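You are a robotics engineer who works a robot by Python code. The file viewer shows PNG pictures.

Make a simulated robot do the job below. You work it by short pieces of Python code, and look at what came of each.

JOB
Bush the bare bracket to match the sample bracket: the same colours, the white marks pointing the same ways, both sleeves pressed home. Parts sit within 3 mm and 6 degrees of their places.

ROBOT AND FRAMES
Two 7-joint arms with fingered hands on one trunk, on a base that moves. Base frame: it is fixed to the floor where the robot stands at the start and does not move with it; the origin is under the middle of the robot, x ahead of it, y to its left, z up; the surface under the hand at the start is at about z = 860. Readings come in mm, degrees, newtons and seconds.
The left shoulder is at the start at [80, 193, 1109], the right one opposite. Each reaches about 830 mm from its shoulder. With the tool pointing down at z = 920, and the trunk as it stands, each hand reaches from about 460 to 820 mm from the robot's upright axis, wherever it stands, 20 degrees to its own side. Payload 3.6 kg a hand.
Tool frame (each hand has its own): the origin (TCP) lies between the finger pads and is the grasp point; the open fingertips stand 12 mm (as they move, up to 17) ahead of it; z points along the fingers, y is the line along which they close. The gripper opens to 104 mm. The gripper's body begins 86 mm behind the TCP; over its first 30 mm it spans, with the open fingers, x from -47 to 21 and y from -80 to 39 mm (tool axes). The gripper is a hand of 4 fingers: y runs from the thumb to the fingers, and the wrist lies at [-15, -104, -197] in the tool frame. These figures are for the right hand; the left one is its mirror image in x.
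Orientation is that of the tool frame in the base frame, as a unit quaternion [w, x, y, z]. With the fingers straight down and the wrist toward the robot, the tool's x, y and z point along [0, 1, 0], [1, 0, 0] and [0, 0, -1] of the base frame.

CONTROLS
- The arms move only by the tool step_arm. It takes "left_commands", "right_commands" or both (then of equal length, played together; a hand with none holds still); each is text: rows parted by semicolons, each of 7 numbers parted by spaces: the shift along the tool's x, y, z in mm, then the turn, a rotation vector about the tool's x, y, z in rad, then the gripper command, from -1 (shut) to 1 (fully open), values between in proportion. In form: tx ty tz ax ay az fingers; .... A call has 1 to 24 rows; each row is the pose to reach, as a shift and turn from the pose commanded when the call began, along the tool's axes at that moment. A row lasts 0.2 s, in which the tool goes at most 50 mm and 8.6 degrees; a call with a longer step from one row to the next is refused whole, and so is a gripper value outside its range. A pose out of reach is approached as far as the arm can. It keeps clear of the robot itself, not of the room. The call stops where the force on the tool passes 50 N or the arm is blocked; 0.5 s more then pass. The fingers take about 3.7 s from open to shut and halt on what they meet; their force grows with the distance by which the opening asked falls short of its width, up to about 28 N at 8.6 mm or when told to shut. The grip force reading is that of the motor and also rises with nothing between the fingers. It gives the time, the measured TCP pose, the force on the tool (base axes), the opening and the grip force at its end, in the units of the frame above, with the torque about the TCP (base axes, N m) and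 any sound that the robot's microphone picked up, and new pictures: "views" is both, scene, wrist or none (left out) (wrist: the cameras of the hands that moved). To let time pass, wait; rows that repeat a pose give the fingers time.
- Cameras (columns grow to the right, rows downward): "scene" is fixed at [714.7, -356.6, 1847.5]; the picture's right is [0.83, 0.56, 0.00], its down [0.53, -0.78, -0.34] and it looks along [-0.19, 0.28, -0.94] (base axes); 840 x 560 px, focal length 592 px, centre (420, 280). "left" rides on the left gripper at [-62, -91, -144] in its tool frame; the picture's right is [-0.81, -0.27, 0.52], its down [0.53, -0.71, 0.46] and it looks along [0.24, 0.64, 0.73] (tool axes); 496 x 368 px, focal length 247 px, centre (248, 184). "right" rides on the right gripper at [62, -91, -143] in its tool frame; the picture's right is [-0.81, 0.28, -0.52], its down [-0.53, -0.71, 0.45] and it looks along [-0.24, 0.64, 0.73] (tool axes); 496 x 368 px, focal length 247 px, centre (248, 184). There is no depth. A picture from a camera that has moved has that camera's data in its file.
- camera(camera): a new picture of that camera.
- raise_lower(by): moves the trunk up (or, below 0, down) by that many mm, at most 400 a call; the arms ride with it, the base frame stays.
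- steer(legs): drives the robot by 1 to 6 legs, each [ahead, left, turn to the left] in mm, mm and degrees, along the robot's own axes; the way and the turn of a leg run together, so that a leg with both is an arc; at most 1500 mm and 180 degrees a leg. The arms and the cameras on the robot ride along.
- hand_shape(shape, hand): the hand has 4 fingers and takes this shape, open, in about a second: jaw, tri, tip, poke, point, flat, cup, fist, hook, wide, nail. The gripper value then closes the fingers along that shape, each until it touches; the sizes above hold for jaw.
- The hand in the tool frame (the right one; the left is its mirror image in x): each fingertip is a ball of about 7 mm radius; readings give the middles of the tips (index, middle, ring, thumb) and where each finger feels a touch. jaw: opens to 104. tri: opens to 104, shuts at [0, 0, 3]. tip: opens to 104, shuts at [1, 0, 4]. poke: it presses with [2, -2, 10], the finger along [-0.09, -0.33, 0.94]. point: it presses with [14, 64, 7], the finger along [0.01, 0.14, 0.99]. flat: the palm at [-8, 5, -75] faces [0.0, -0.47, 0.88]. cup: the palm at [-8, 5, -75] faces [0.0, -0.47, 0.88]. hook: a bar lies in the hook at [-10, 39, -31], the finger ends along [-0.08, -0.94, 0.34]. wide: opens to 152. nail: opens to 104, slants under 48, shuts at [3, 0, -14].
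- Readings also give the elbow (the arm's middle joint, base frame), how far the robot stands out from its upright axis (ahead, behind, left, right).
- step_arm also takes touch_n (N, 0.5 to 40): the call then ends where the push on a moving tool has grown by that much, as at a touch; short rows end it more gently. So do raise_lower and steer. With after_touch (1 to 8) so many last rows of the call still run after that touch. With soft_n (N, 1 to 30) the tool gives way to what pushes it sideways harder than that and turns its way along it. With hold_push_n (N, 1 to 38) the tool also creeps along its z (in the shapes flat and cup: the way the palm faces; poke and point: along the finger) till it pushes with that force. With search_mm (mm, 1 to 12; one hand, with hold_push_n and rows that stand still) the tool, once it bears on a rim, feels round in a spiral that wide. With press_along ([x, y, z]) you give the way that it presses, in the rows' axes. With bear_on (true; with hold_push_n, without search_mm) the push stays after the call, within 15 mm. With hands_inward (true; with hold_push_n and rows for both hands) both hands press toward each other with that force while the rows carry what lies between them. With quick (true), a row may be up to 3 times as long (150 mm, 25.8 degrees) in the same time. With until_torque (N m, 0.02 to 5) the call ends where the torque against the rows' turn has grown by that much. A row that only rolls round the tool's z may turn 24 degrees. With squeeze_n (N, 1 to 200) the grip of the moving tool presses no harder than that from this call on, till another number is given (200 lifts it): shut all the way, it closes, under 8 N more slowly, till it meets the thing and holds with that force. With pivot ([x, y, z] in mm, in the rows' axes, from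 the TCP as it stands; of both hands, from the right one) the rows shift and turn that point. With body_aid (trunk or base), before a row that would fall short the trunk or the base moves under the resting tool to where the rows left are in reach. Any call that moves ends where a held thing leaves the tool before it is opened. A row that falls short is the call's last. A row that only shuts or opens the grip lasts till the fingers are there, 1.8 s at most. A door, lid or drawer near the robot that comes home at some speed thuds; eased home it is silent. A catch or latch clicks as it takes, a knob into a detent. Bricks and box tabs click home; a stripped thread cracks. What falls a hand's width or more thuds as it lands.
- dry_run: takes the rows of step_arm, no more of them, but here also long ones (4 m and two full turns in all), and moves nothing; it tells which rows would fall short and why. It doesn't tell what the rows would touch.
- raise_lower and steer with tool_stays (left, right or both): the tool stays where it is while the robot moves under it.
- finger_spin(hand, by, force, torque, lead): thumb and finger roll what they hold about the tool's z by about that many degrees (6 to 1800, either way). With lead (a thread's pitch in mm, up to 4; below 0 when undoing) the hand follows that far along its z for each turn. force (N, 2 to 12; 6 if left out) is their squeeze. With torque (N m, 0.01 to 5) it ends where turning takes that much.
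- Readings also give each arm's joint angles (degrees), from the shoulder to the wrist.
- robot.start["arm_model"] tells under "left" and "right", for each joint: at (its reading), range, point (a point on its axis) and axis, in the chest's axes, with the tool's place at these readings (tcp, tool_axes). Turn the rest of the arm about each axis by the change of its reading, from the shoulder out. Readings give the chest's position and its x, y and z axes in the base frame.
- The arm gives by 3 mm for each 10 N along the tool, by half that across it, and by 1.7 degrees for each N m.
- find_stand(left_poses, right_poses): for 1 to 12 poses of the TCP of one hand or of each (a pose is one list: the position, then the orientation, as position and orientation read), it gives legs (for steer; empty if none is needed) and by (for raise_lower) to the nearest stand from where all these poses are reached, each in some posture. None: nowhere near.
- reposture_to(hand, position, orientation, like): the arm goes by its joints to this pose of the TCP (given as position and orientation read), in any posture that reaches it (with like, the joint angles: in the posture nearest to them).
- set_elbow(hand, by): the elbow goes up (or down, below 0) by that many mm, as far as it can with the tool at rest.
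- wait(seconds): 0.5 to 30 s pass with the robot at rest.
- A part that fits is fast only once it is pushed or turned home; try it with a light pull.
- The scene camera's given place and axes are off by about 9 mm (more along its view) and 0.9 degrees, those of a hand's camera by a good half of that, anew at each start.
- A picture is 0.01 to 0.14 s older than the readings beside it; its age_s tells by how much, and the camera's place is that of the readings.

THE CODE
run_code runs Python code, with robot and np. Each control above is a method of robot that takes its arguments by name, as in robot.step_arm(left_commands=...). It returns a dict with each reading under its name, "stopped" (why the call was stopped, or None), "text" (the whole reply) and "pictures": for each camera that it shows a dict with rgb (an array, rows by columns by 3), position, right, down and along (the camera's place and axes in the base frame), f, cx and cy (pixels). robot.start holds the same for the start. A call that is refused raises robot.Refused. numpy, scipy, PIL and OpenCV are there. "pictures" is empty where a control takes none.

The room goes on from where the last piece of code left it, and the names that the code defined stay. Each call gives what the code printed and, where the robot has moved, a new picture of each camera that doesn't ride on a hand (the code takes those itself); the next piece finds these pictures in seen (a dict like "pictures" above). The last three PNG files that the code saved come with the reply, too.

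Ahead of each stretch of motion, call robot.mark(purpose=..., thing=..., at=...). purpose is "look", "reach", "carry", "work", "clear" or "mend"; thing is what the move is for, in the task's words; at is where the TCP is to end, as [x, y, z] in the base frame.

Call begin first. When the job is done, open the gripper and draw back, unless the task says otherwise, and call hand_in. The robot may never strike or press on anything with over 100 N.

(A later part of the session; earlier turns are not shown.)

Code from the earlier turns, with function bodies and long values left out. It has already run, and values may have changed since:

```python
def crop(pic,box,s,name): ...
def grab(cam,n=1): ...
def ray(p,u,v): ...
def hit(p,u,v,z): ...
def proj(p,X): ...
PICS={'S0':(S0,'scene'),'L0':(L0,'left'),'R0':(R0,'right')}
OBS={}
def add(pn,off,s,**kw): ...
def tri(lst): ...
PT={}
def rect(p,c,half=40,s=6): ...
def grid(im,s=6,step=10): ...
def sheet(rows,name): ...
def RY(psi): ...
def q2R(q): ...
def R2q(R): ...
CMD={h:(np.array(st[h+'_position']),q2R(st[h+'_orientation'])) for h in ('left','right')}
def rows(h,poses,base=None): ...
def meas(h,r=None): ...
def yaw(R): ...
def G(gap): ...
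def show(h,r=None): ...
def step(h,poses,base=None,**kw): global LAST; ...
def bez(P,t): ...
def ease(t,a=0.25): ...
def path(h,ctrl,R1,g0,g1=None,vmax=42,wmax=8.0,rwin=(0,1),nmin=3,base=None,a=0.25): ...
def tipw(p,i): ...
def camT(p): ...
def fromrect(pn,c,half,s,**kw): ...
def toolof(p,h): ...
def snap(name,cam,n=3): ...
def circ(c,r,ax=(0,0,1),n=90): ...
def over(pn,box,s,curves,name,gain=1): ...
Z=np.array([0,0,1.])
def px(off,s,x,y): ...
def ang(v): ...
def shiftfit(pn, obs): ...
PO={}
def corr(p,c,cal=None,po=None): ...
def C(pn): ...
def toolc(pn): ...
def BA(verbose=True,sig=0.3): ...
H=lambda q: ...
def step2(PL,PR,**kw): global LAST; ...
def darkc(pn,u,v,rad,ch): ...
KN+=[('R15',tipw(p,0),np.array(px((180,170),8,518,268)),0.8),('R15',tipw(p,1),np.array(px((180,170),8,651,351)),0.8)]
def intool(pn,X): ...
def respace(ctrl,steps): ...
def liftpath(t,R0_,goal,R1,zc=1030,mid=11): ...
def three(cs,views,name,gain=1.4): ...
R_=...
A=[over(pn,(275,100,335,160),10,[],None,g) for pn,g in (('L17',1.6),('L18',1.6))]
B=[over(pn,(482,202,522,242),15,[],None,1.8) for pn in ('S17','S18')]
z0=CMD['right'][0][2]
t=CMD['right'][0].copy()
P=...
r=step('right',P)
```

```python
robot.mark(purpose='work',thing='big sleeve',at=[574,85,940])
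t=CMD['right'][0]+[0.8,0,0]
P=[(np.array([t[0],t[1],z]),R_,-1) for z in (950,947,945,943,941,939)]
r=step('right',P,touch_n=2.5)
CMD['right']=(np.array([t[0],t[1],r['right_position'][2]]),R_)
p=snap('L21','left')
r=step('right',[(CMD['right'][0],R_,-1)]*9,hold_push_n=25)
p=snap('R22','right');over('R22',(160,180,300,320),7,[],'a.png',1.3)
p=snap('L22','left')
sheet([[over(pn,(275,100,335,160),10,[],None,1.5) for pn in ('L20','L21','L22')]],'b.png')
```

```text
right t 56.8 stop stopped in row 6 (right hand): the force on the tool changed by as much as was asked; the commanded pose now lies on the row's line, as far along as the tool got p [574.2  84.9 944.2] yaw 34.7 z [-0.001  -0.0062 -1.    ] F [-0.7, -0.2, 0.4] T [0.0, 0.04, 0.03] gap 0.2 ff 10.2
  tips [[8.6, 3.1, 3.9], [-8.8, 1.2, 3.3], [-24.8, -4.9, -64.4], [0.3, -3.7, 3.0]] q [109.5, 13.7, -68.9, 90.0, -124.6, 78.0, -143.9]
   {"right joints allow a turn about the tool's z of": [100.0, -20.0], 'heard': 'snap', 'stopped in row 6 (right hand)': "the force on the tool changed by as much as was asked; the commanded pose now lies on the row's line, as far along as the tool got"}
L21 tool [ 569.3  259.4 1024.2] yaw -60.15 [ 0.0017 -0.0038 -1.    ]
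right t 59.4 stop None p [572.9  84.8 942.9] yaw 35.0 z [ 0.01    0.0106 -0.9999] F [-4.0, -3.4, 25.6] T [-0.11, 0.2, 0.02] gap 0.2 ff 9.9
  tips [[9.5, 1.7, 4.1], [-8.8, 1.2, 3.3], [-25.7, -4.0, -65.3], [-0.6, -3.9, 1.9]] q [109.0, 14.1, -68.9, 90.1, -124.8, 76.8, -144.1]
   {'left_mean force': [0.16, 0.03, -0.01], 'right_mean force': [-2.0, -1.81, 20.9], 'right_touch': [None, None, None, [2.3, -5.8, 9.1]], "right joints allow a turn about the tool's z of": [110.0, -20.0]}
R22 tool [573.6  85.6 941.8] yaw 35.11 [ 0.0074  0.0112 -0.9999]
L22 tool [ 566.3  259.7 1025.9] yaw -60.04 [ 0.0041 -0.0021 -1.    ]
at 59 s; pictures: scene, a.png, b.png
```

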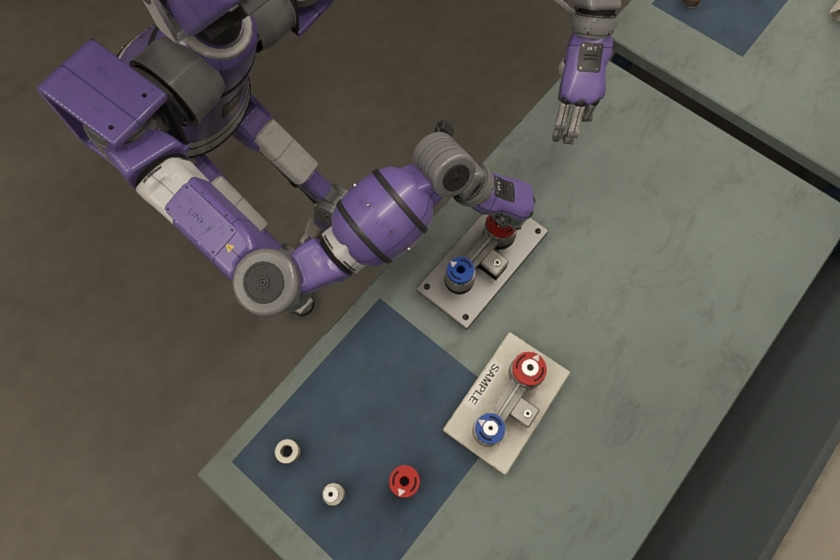

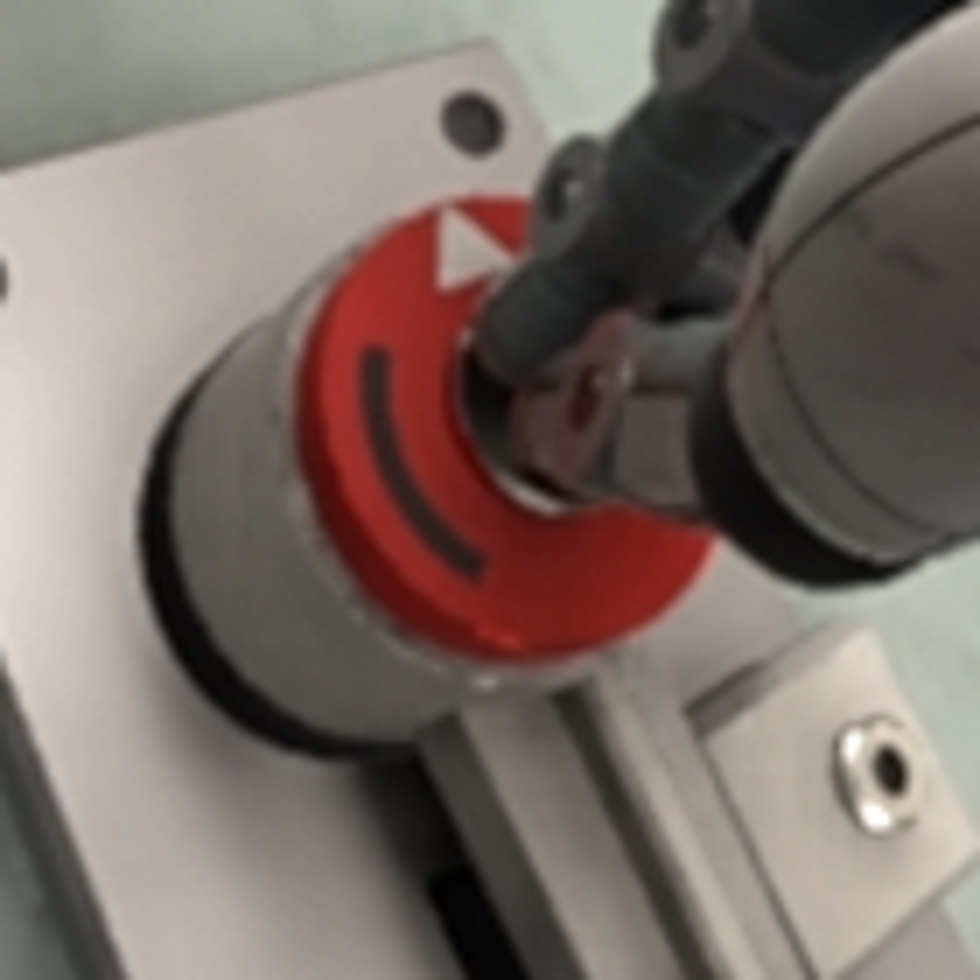

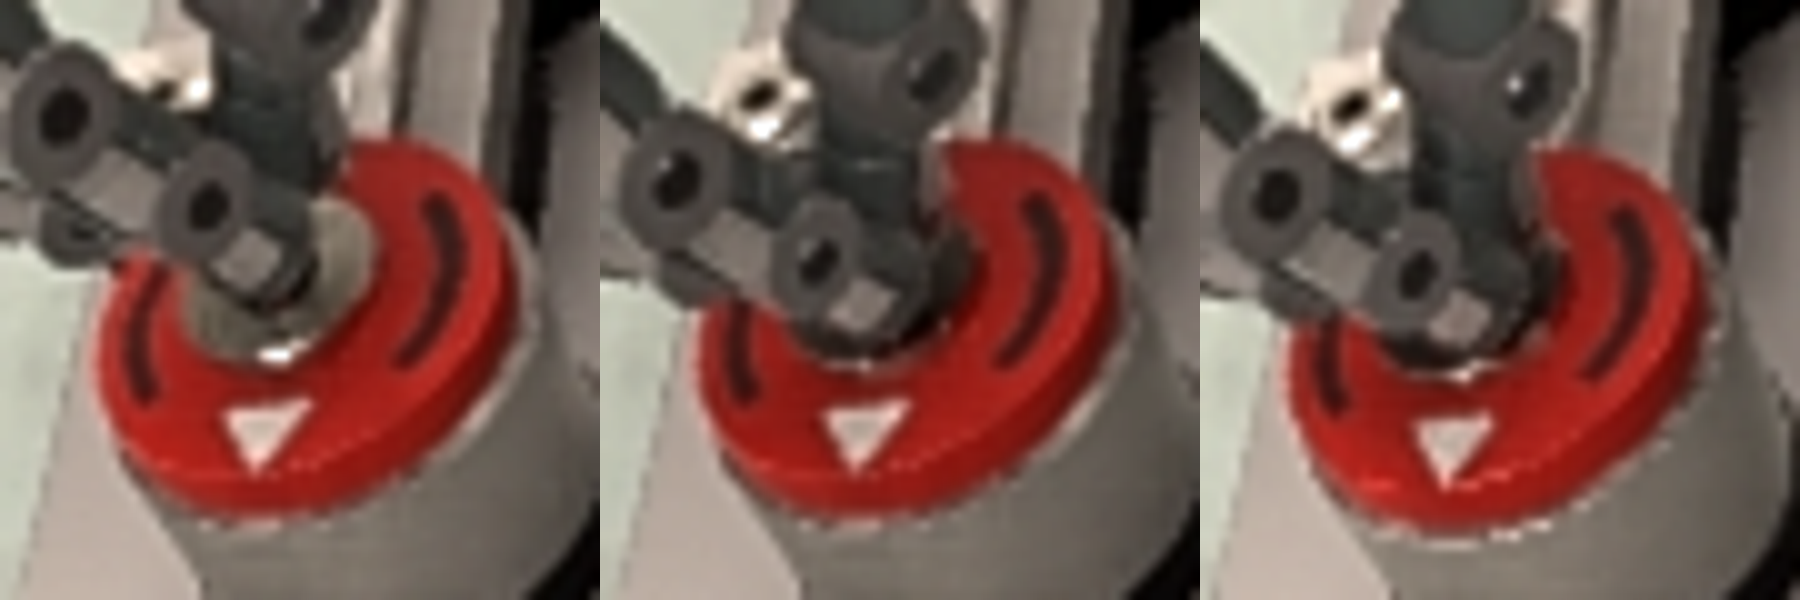

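```python
robot.mark(purpose='reach',thing='collar of the big sleeve',at=[574,85,939.5])
t=np.array([CMD['right'][0][0],CMD['right'][0][1],932.]);CMD['right']=(t,R_)
P=[(t+[0,0,6],R_,-1),(t+[0,0,12],R_,-1),(t+[0,0,14.5],R_,-1),(t+[0,0,14.5],R_,G(32))]
r=step('right',P)
p=snap('R23','right');over('R23',(160,180,300,320),7,[],'a.png',1.3)
p=snap('L23','left');over('L23',(260,90,350,180),10,[],'b.png',1.4)
```

```text
right t 61.1 stop None p [571.8  84.  942.4] yaw 34.7 z [ 0.0035 -0.0019 -1.    ] F [-0.6, -0.8, -0.3] T [0.0, 0.0, -0.01] gap 32.5 ff 0.1
  tips [[9.8, 22.4, 4.3], [-8.6, 24.0, 3.6], [-24.8, -7.4, -56.0], [0.3, -23.6, 2.6]] q [109.3, 14.1, -69.1, 90.5, -124.5, 77.5, -143.7]
   {"right joints allow a turn about the tool's z of": [100.0, -20.0]}
R23 tool [571.6  84.9 942. ] yaw 34.87 [ 0.0002  0.0022 -1.    ]
L23 tool [ 569.7  259.8 1024.1] yaw -59.97 [ 0.0016 -0.0039 -1.    ]
at 61 s; pictures: scene, a.png, b.png
```

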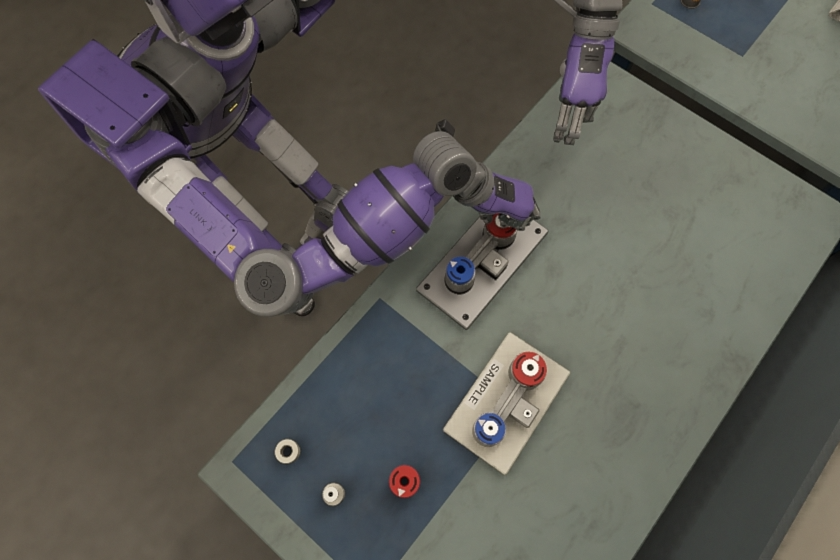

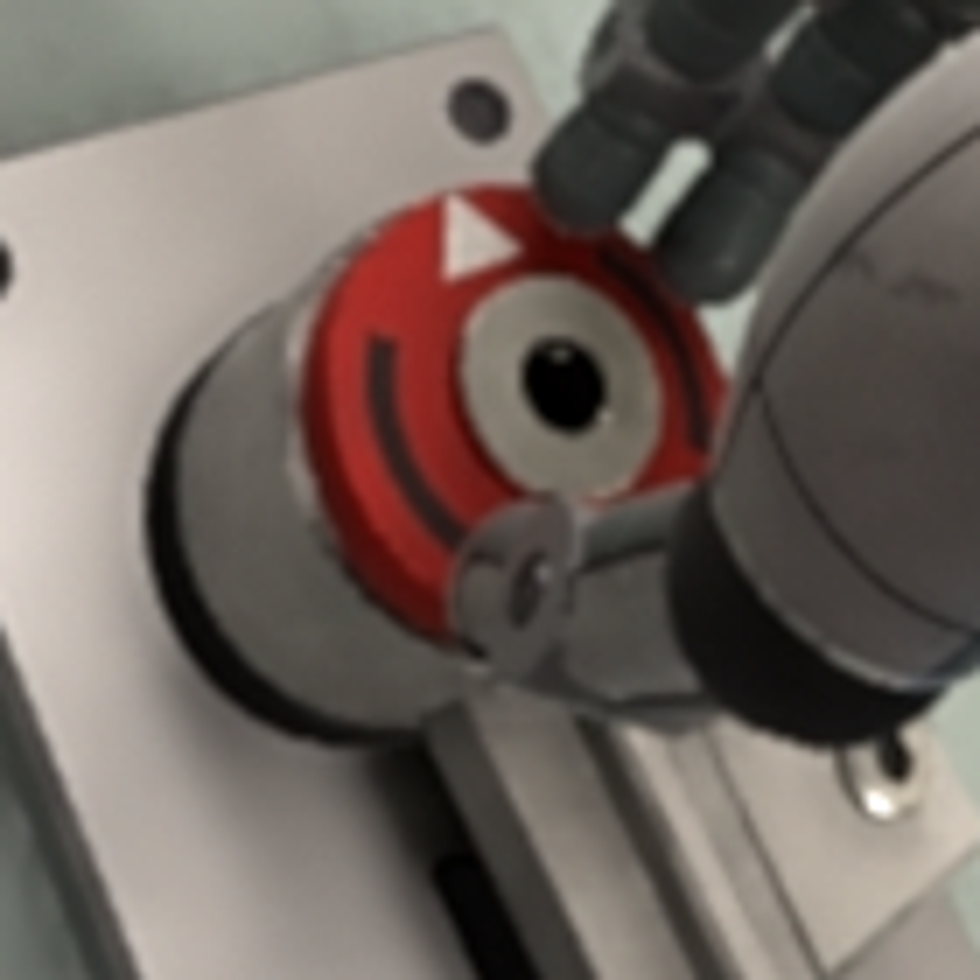

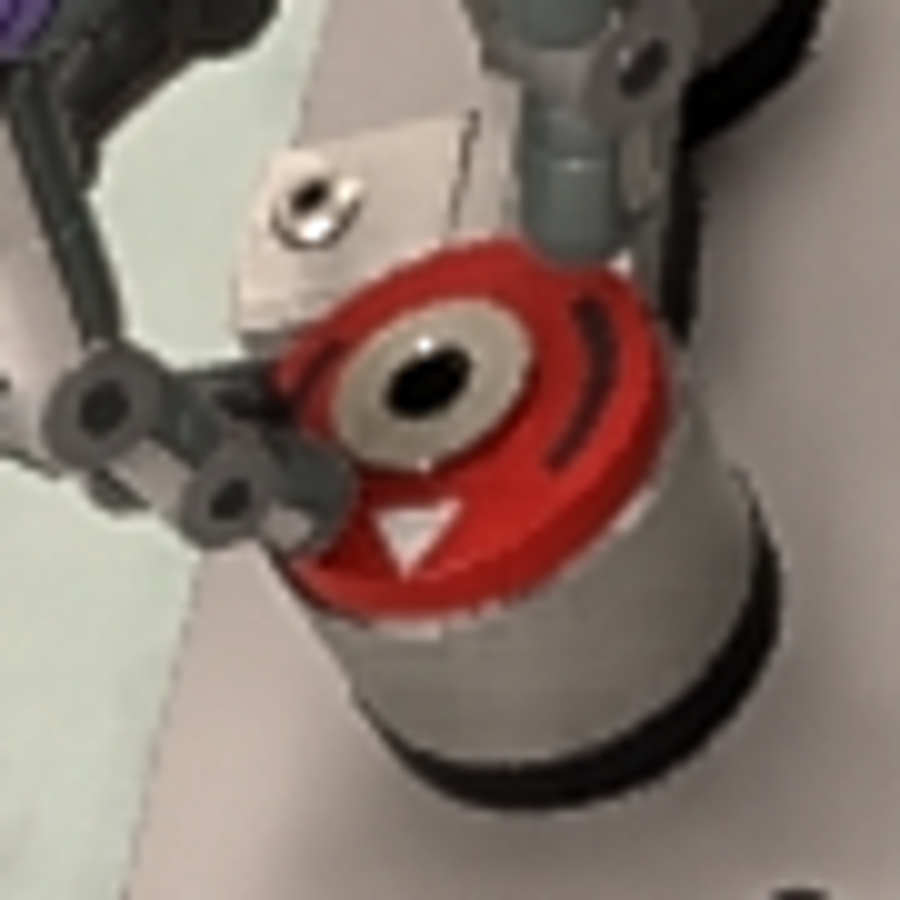

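```python
CMD['right']=(np.array([571.8,84.4,942.2]),R_)
robot.mark(purpose='work',thing='big sleeve (light pull)',at=[574,85,941])
t=np.array([573.8,85,938.4])
r=step('right',[(t,R_,G(32)),(t,R_,-1)],squeeze_n=10)
r=step('right',[(t+[0,0,1.5],R_,-1),(t+[0,0,3],R_,-1),(t+[0,0,3],R_,-1)])
p=snap('R24','right');over('R24',(160,180,300,320),7,[],'a.png',1.3)
p=snap('L24','left');over('L24',(260,90,350,180),10,[],'b.png',1.4)
```

```text
right t 62.8 stop None p [573.8  85.4 941.1] yaw 34.7 z [ 0.0045 -0.0001 -1.    ] F [2.2, 0.7, 4.5] T [0.01, 0.03, -0.05] gap 13.8 ff 6.8
  tips [[9.5, 12.7, 3.6], [-8.3, 13.3, 4.5], [-24.7, -7.3, -58.9], [-0.1, -10.4, 1.6]] q [109.2, 14.0, -69.2, 90.0, -124.7, 77.1, -143.9]
   {'right_touch': [[7.9, 10.7, 9.4], [-4.4, 10.7, 10.8], None, [-0.1, -11.2, 9.1]], "right joints allow a turn about the tool's z of": [100.0, -20.0]}
right t 63.8 stop None p [574.3  85.4 941.3] yaw 34.9 z [ 0.0009  0.0018 -1.    ] F [0.8, 2.0, 0.0] T [0.06, 0.01, 0.02] gap 13.2 ff 7.0
  tips [[7.8, 11.6, 3.3], [-8.9, 13.1, 4.1], [-24.3, -4.4, -66.1], [0.5, -11.5, 2.0]] q [109.3, 14.0, -69.1, 89.8, -124.5, 77.0, -144.1]
   {'right_touch': [[6.7, 11.2, 10.1], [-3.6, 11.3, 11.1], None, [-1.5, -12.2, 9.9]], "right joints allow a turn about the tool's z of": [100.0, -20.0]}
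R24 tool [575.5  84.7 940.6] yaw 35.00 [ 0.0021  0.0047 -1.    ]
L24 tool [ 569.7  260.  1023.9] yaw -59.96 [ 0.0014 -0.004  -1.    ]
at 64 s; pictures: scene, a.png, b.png
```

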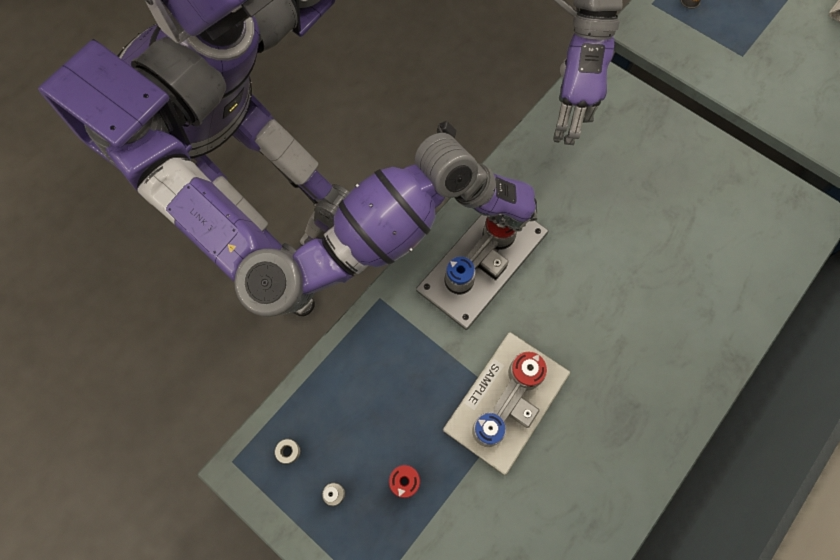

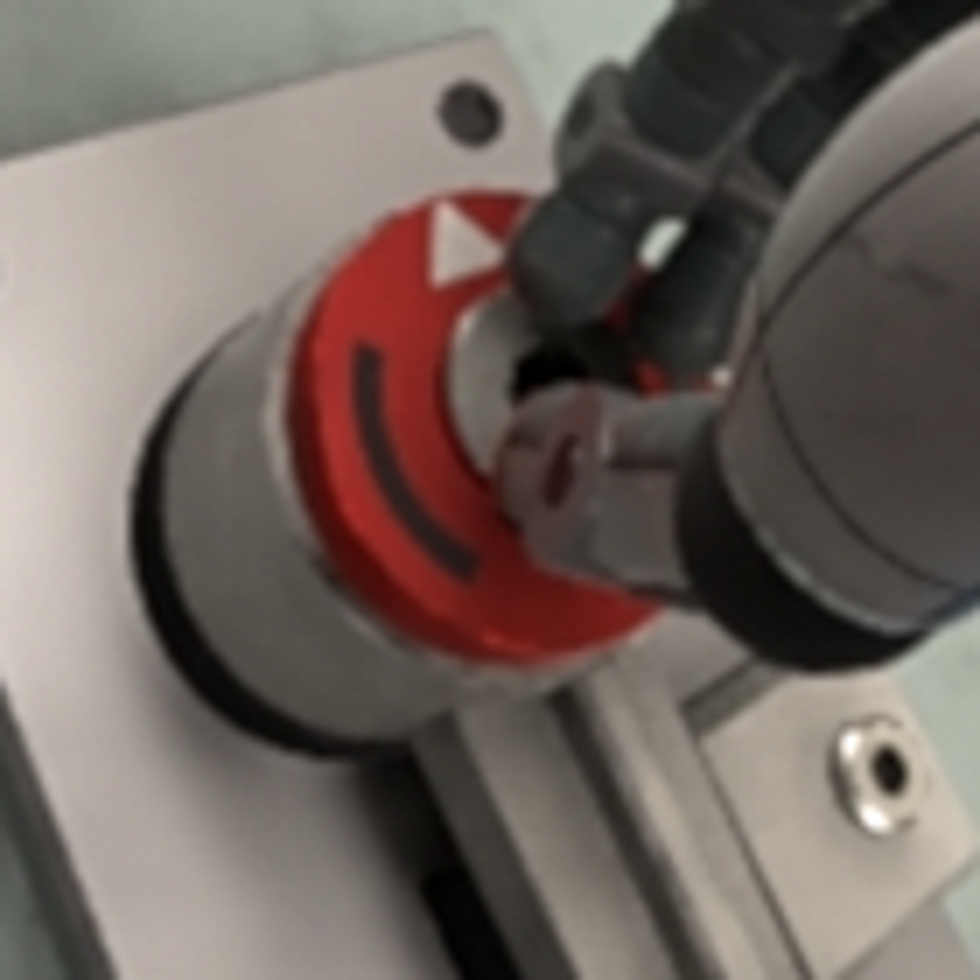

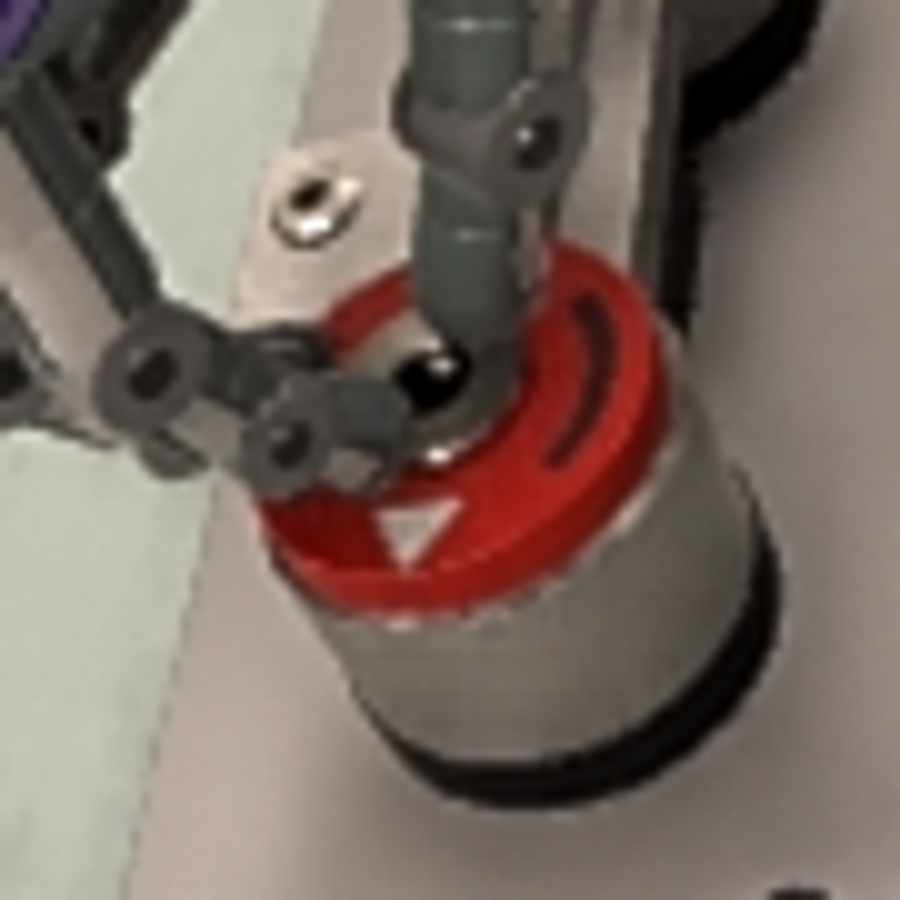

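```python
s2=hit(C('S0'),*OBS[('S0','sl2')],PT['sl1'][2]-0.5);print(s2,PT['sl1'])
robot.mark(purpose='reach',thing='small sleeve',at=[float(s2[0]),float(s2[1]),903])
t=CMD['right'][0]
g=[s2[0]-0.3,s2[1],903.6]
X,c=respace([t,[t[0],t[1],1030],[t[0],t[1]-40,1000],[g[0],g[1]+40,1000],[g[0],g[1],1010],[g[0],g[1],970],g],[5,13,22,32]+[42]*11+[34,26,19,12,6,2])
P=[(x,RY(35-25*u),G(min(42,18+6*i))) for i,(x,u) in enumerate(zip(X,c))]
print(np.array(X).round(0).tolist())
d=robot.dry_run(right_commands=rows('right',P));print(d['text'])
if 'every row' in d['text']:
    r=step('right',P)
    p=snap('R25','right');crop(p,(0,0,496,368),3,'a.png');over('R25',(190,185,290,285),10,[],'c.png',1.4)
    p=snap('L25','left');over('L25',(205,25,375,185),7,[],'b.png',1.2)
    p=snap('S25','scene',6)
```

```text
[ 602.58006205 -433.57344926  901.52829477] [ 503.13208577 -424.76433285  902.02829477]
[[574.0, 85.0, 946.0], [574.0, 84.0, 959.0], [574.0, 75.0, 978.0], [576.0, 48.0, 992.0], [578.0, 8.0, 999.0], [580.0, -32.0, 1002.0], [582.0, -73.0, 1003.0], [585.0, -113.0, 1003.0], [587.0, -154.0, 1003.0], [589.0, -194.0, 1002.0], [592.0, -235.0, 1001.0], [594.0, -275.0, 999.0], [596.0, -316.0, 996.0], [598.0, -356.0, 991.0], [600.0, -396.0, 982.0], [602.0, -423.0, 964.0], [602.0, -432.0, 941.0], [602.0, -433.0, 923.0], [602.0, -434.0, 911.0], [602.0, -434.0, 906.0], [602.0, -434.0, 904.0]]
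right hand would fall short: row 14, 15, 16, 17, 18, 19, 20, 21 (row 14: joint 7 at its end (1 is at the shoulder); short by 16.0 mm and 0.0 degrees; another posture of the arm reaches the last pose; with body_aid the robot looks for a place from which the rows are in reach)
right fingertips at the last pose, as now bent (base frame): [[614.0, -424.0, 902.0], [619.0, -440.0, 901.0], [605.0, -459.0, 971.0], [594.0, -435.0, 903.0]]
at 64 s; pictures: scene
```

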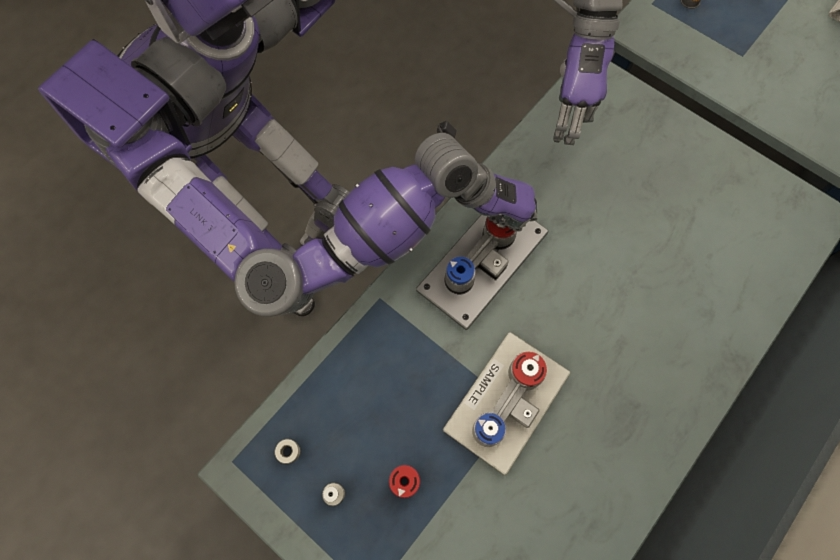

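```python
P=[(x,RY(35-47*min(1,u*1.1)),G(min(42,18+6*i))) for i,(x,u) in enumerate(zip(X,c))]
d=robot.dry_run(right_commands=rows('right',P));print(d['text'])
if 'every row' in d['text']:
    r=step('right',P)
    p=snap('R25','right');crop(p,(0,0,496,368),3,'a.png');over('R25',(190,185,290,285),10,[],'c.png',1.4)
    p=snap('L25','left');over('L25',(205,25,375,185),7,[],'b.png',1.2)
    p=snap('S25','scene',6)
```

```text
every row is in reach
right fingertips at the last pose, as now bent (base frame): [[617.0, -428.0, 902.0], [616.0, -445.0, 901.0], [596.0, -457.0, 971.0], [594.0, -430.0, 903.0]]
right t 68.5 stop None p [ 604.6 -434.4  906. ] yaw -11.9 z [-0.0018 -0.0041 -1.    ] F [-0.7, -0.3, 0.4] T [0.0, 0.03, -0.01] gap 40.4 ff 0.1
  tips [[7.7, 28.1, 3.7], [-7.9, 27.9, 4.1], [-25.0, -7.1, -55.8], [-0.2, -29.4, 2.9]] q [95.6, 66.9, -56.3, 85.2, -118.1, 65.4, -151.2]
   {"right joints allow a turn about the tool's z of": [110.0, -10.0]}
R25 tool [ 606.2 -432.6  904.2] yaw -11.74 [ 0.0007  0.0002 -1.    ]
L25 tool [ 569.7  259.8 1024. ] yaw -59.97 [ 0.0014 -0.0039 -1.    ]
at 68 s; pictures: scene, a.png, c.png, b.png
```

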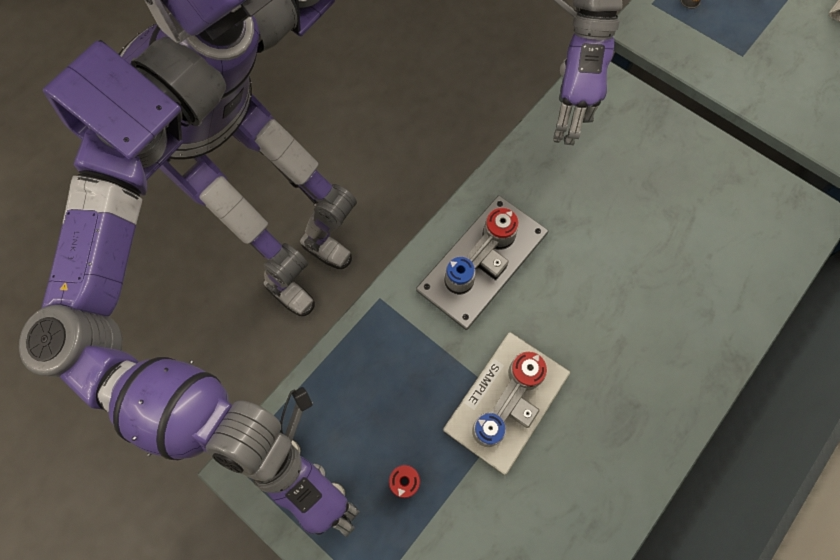

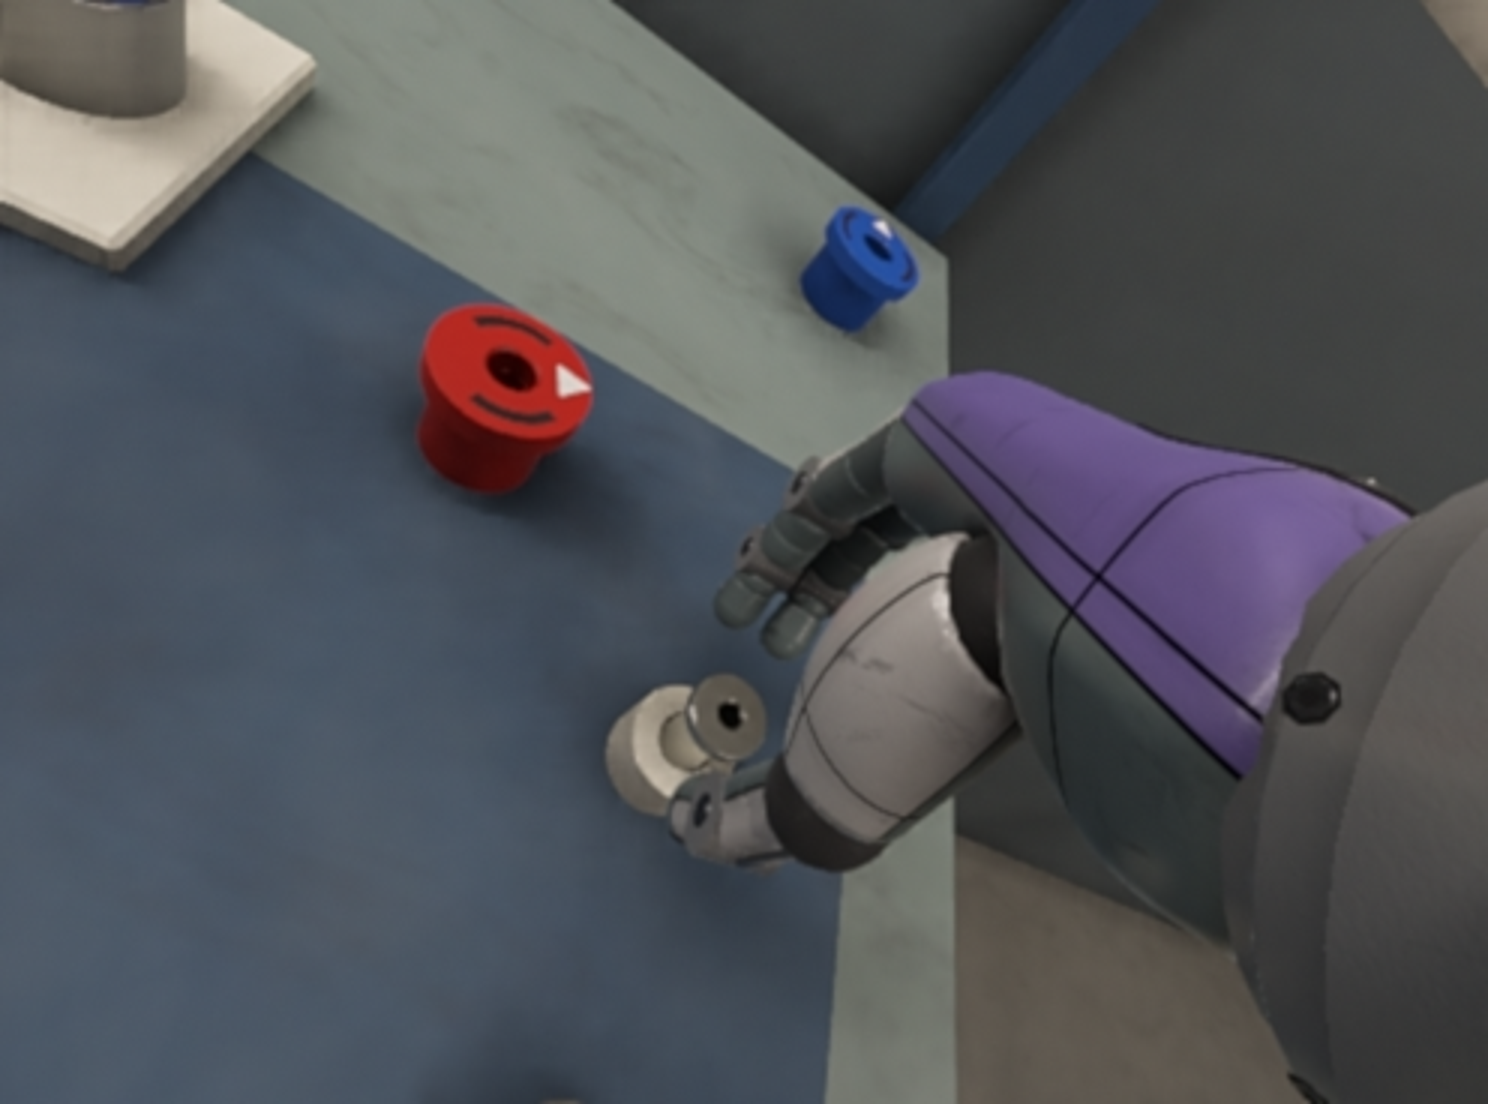

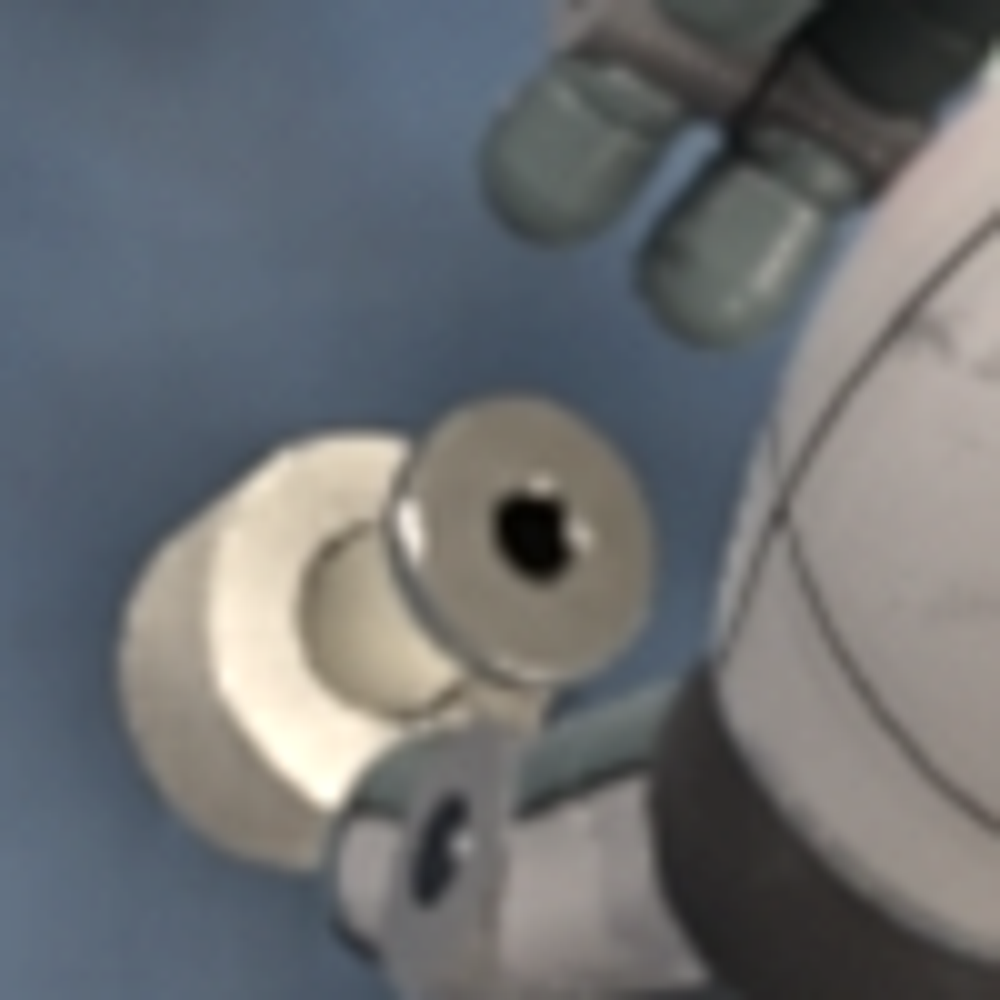

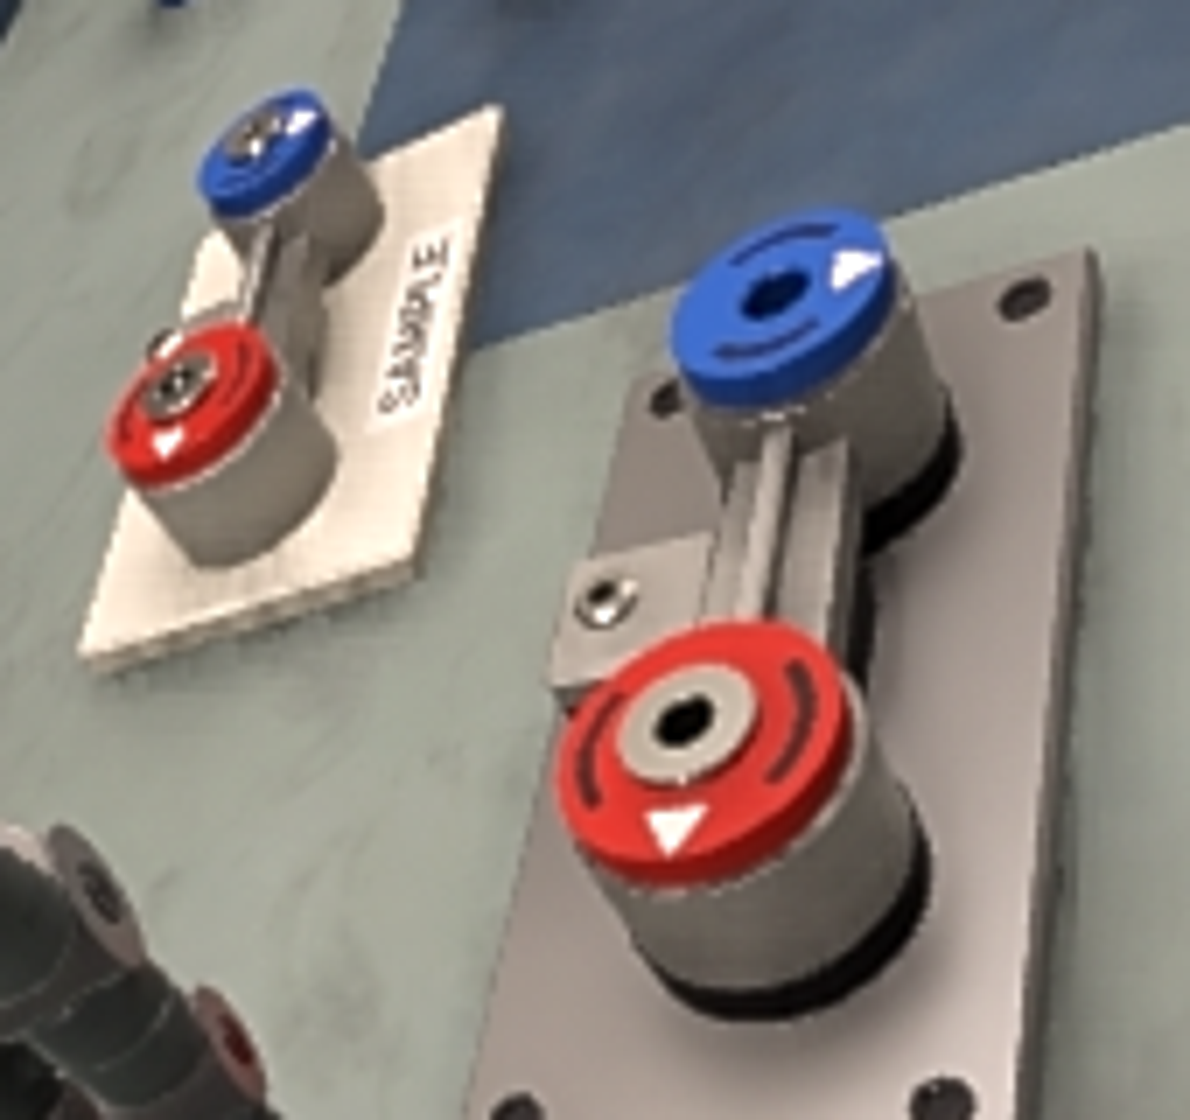

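```python
p=PICS['R25'][0]
add('R25',(190,185),10,sl2=(536,533));add('R25',(0,0),3,red2=(511,370))
KN+=[('R25',tipw(p,0),np.array(px((190,185),10,553,171)),0.8),('R25',tipw(p,1),np.array(px((190,185),10,712,274)),0.8)]
BA(('sl1','sl2','Bb','Rb','red2'))
print(toolc('R25')[0],intool('R25',PT['sl2']),intool('R15',PT['sl1']))
c=PT['sl2']
over('R25',(190,185,290,285),10,[circ(c,11),circ(c-3*Z,11),circ(c-23*Z,7),circ(c-23*Z,16),circ(c-41*Z,16)],'a.png',1.4)
```

```text
scene [ 2.97  0.26  0.85  0.14 -0.53 -0.71] [3.1  3.01 1.45 0.17 0.17 0.09]
left [ 0.25 -3.05 12.38  0.25  0.32 -0.41] [0.5  0.47 0.8  0.11 0.11 0.09]
right [ 0.5  -3.64 -8.27  0.41  0.39  0.17] [0.6  0.6  1.   0.14 0.14 0.1 ]
L0 [ 0.24  0.34  0.6  -0.02  0.01  0.1 ]
L1 [ 0.21  0.68 -0.5  -0.13 -0.04 -0.13]
L10 [-0.47  0.91  0.84  0.02  0.03  0.  ]
L14 [-0.37 -0.23 -0.23 -0.02 -0.01 -0.02]
L17 [-0.43  0.34 -0.29 -0.   -0.05 -0.04]
L2 [ 0.56  0.68 -0.14 -0.04  0.02 -0.02]
L4 [ 0.54 -0.91 -0.08  0.11  0.09  0.04]
R0 [ 0.22 -0.4  -0.21  0.13 -0.04 -0.13]
R14 [-0.59  0.24 -0.21 -0.04 -0.02  0.1 ]
R15 [ 0.07 -0.32  0.06  0.02  0.   -0.  ]
R17 [ 0.92 -0.22  0.04 -0.02  0.12 -0.02]
R25 [ 0.92  0.12  0.26 -0.01  0.06  0.05]
Bb [565.4 -28.9 927. ] [0.6 0.6 0.9]
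Rb [574.3  85.1 927.2] [0.5 0.6 0.9]
red2 [ 682.3 -353.9  897.6] [0.9 0.6 0.9]
sl1 [ 503.5 -424.4  902.1] [0.8 0.8 1.1]
sl2 [ 603.3 -433.2  900.7] [0.9 0.8 1.2]
rms 0.2410767162431635 [(('S0', 'mat'), array([-0.6, -0.2])), (('L1', 'sFL'), array([0.2, 0.9])), (('R14', 'cNR'), array([ 0.2, -0.6])), (('R14', 'cFR'), array([0. , 0.6])), (('L14', 'cFL'), array([-0.1,  0.9])), (('R17', 'cNL'), array([1.6, 0.2]))]
known [array([-0.1, -1.2]), array([ 0.7, -0. ]), array([-0.2, -0.3]), array([-0.5, -0.2]), array([-2.1,  0.7]), array([0.1, 1.1]), array([-0.7, -0.7]), array([0.1, 0.3]), array([ 1.1, -0.2]), array([-0.2, -0.7])]
[ 606.3000204  -433.67167884  904.50035229] [-0.15883471 -3.03354225  3.82868923] [-1.09172334  2.1499629   1.37613876]
at 68 s; pictures: a.png
```

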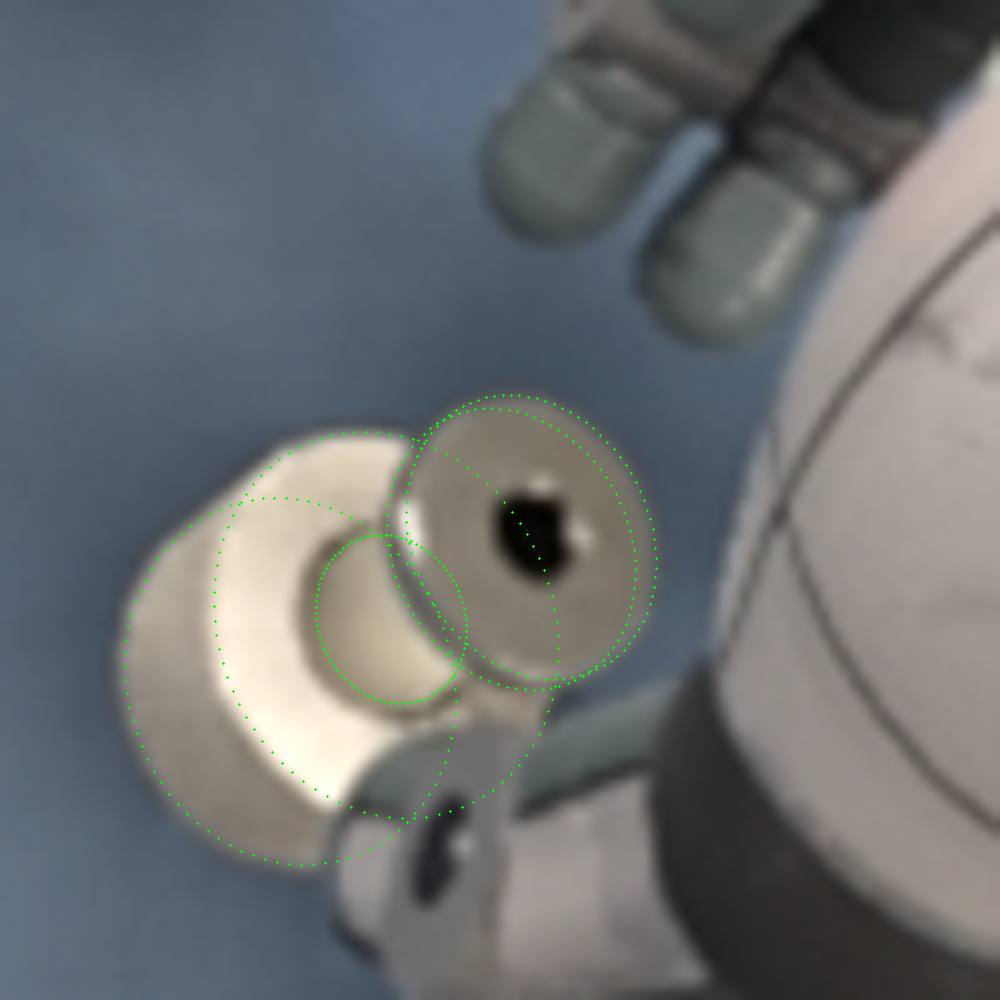

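```python
R_=CMD['right'][1];t=CMD['right'][0]+R_@np.array([-0.2,-4.0,1.9])
r=step('right',[(t,R_,G(36)),(t,R_,G(31)),(t,R_,-1)],squeeze_n=10)
p=snap('R26','right');over('R26',(180,170,320,310),8,[],'a.png',1.4)
```

```text
right t 70.8 stop None p [ 600.8 -433.8  902.6] yaw -11.9 z [-0.0018 -0.0041 -1.    ] F [-0.4, 0.1, 0.4] T [0.01, 0.03, -0.02] gap 16.6 ff 9.9
  tips [[9.4, 15.3, 4.2], [-9.2, 14.2, 2.5], [-25.7, -7.0, -60.1], [0.9, -13.7, 2.3]] q [94.8, 67.8, -56.3, 86.5, -118.1, 65.0, -150.4]
   {'left_mean force': [0.13, 0.01, 0.0], 'right_mean force': [0.1, -0.1, 0.14], 'right_touch': [[7.4, 10.7, 3.9], [-7.6, 10.0, 3.9], None, [-0.8, -9.5, 3.1]], "right joints allow a turn about the tool's z of": [120.0, -10.0]}
R26 tool [ 601.8 -434.   903.1] yaw -11.74 [ 0.0018 -0.0004 -1.    ]
at 71 s; pictures: scene, a.png
```

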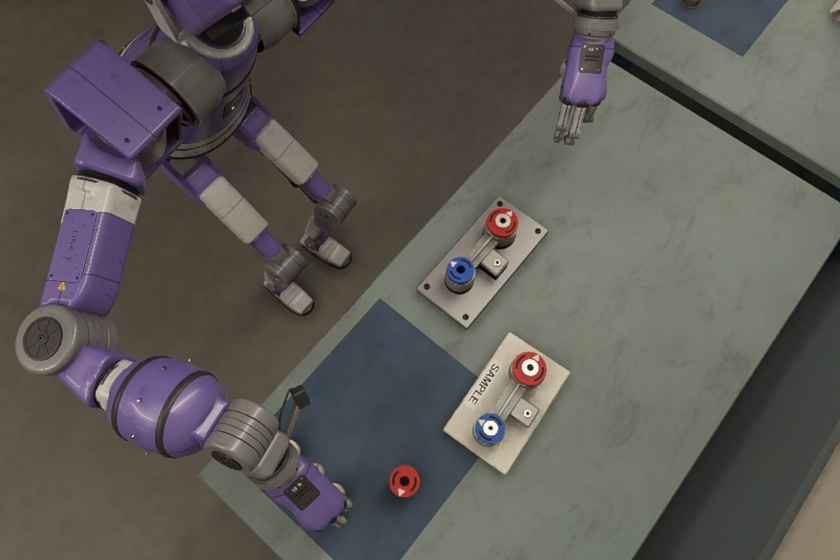

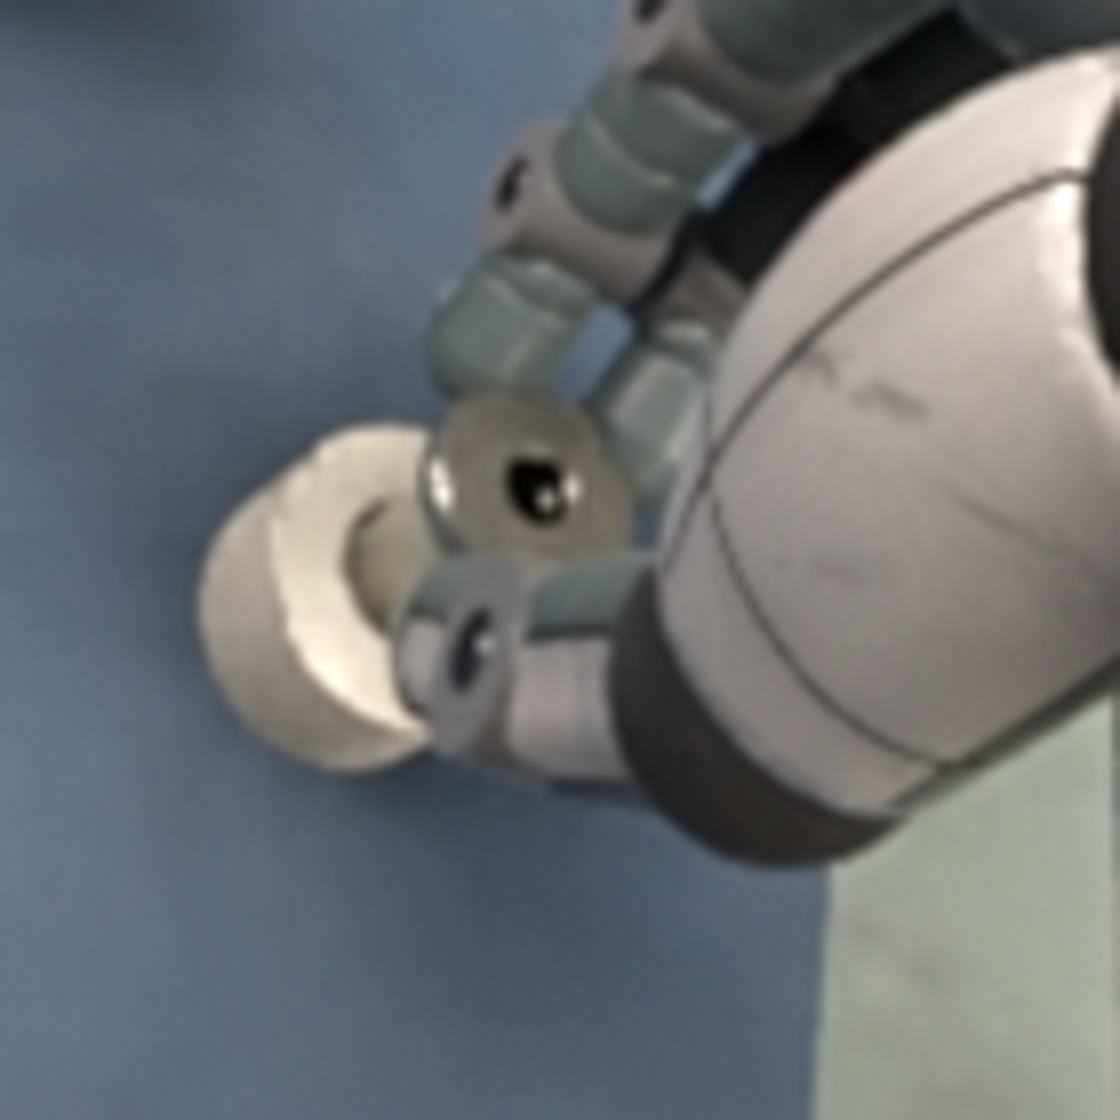

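```python
robot.mark(purpose='carry',thing='small sleeve',at=[565,-29,939])
t=np.array([601.3,-433.7,902.9]);CMD['right']=(t,R_)
P=liftpath(t,R_,[564.8,-30,978.5],RY(22),zc=1010,mid=7)
d=robot.dry_run(right_commands=rows('right',P));print(d['text'])
if 'every row' in d['text']:
    r=step('right',P)
    p=snap('R27','right');crop(p,(0,0,496,368),3,'a.png')
    p=snap('L27','left',5);crop(p,(270,20,370,120),10,'b.png')
    p=snap('S27','scene',5);crop(p,(410,210,520,320),9,'c.png')
```

```text
19 [[601.0, -434.0, 906.0], [601.0, -434.0, 912.0], [601.0, -434.0, 921.0], [601.0, -434.0, 934.0], [601.0, -429.0, 953.0], [599.0, -409.0, 972.0], [596.0, -376.0, 984.0], [592.0, -337.0, 992.0], [589.0, -298.0, 997.0], [585.0, -258.0, 1000.0], [582.0, -219.0, 1001.0], [578.0, -179.0, 1001.0], [574.0, -140.0, 1000.0], [571.0, -100.0, 997.0], [568.0, -69.0, 993.0], [566.0, -48.0, 989.0], [565.0, -36.0, 984.0], [565.0, -31.0, 980.0], [565.0, -30.0, 978.0]] 39.715892990502006
every row is in reach
right fingertips at the last pose, as now bent (base frame): [[575.0, -15.0, 974.0], [581.0, -32.0, 975.0], [567.0, -55.0, 1039.0], [551.0, -34.0, 976.0]]
right t 75.1 stop None p [563.7 -29.8 979.2] yaw 21.6 z [-0.0022 -0.0033 -1.    ] F [0.5, 0.4, -0.5] T [0.01, -0.01, 0.03] gap 15.8 ff 10.3
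  tips [[8.7, 14.5, 3.6], [-7.8, 14.1, 4.0], [-25.1, -4.2, -65.7], [0.8, -16.1, 1.8]] q [110.6, 30.1, -64.1, 104.5, -122.0, 86.4, -135.0]
   {'right_touch': [[7.2, 9.9, 4.4], [-5.0, 9.9, 3.7], None, [-0.5, -8.9, 3.0]], "right joints allow a turn about the tool's z of": [140.0, -30.0]}
R27 tool [565.5 -29.6 977.8] yaw 21.82 [-0.0021 -0.0002 -1.    ]
L27 tool [ 569.7  259.9 1023.9] yaw -59.97 [ 0.0013 -0.004  -1.    ]
at 75 s; pictures: scene, a.png, b.png, c.png
```

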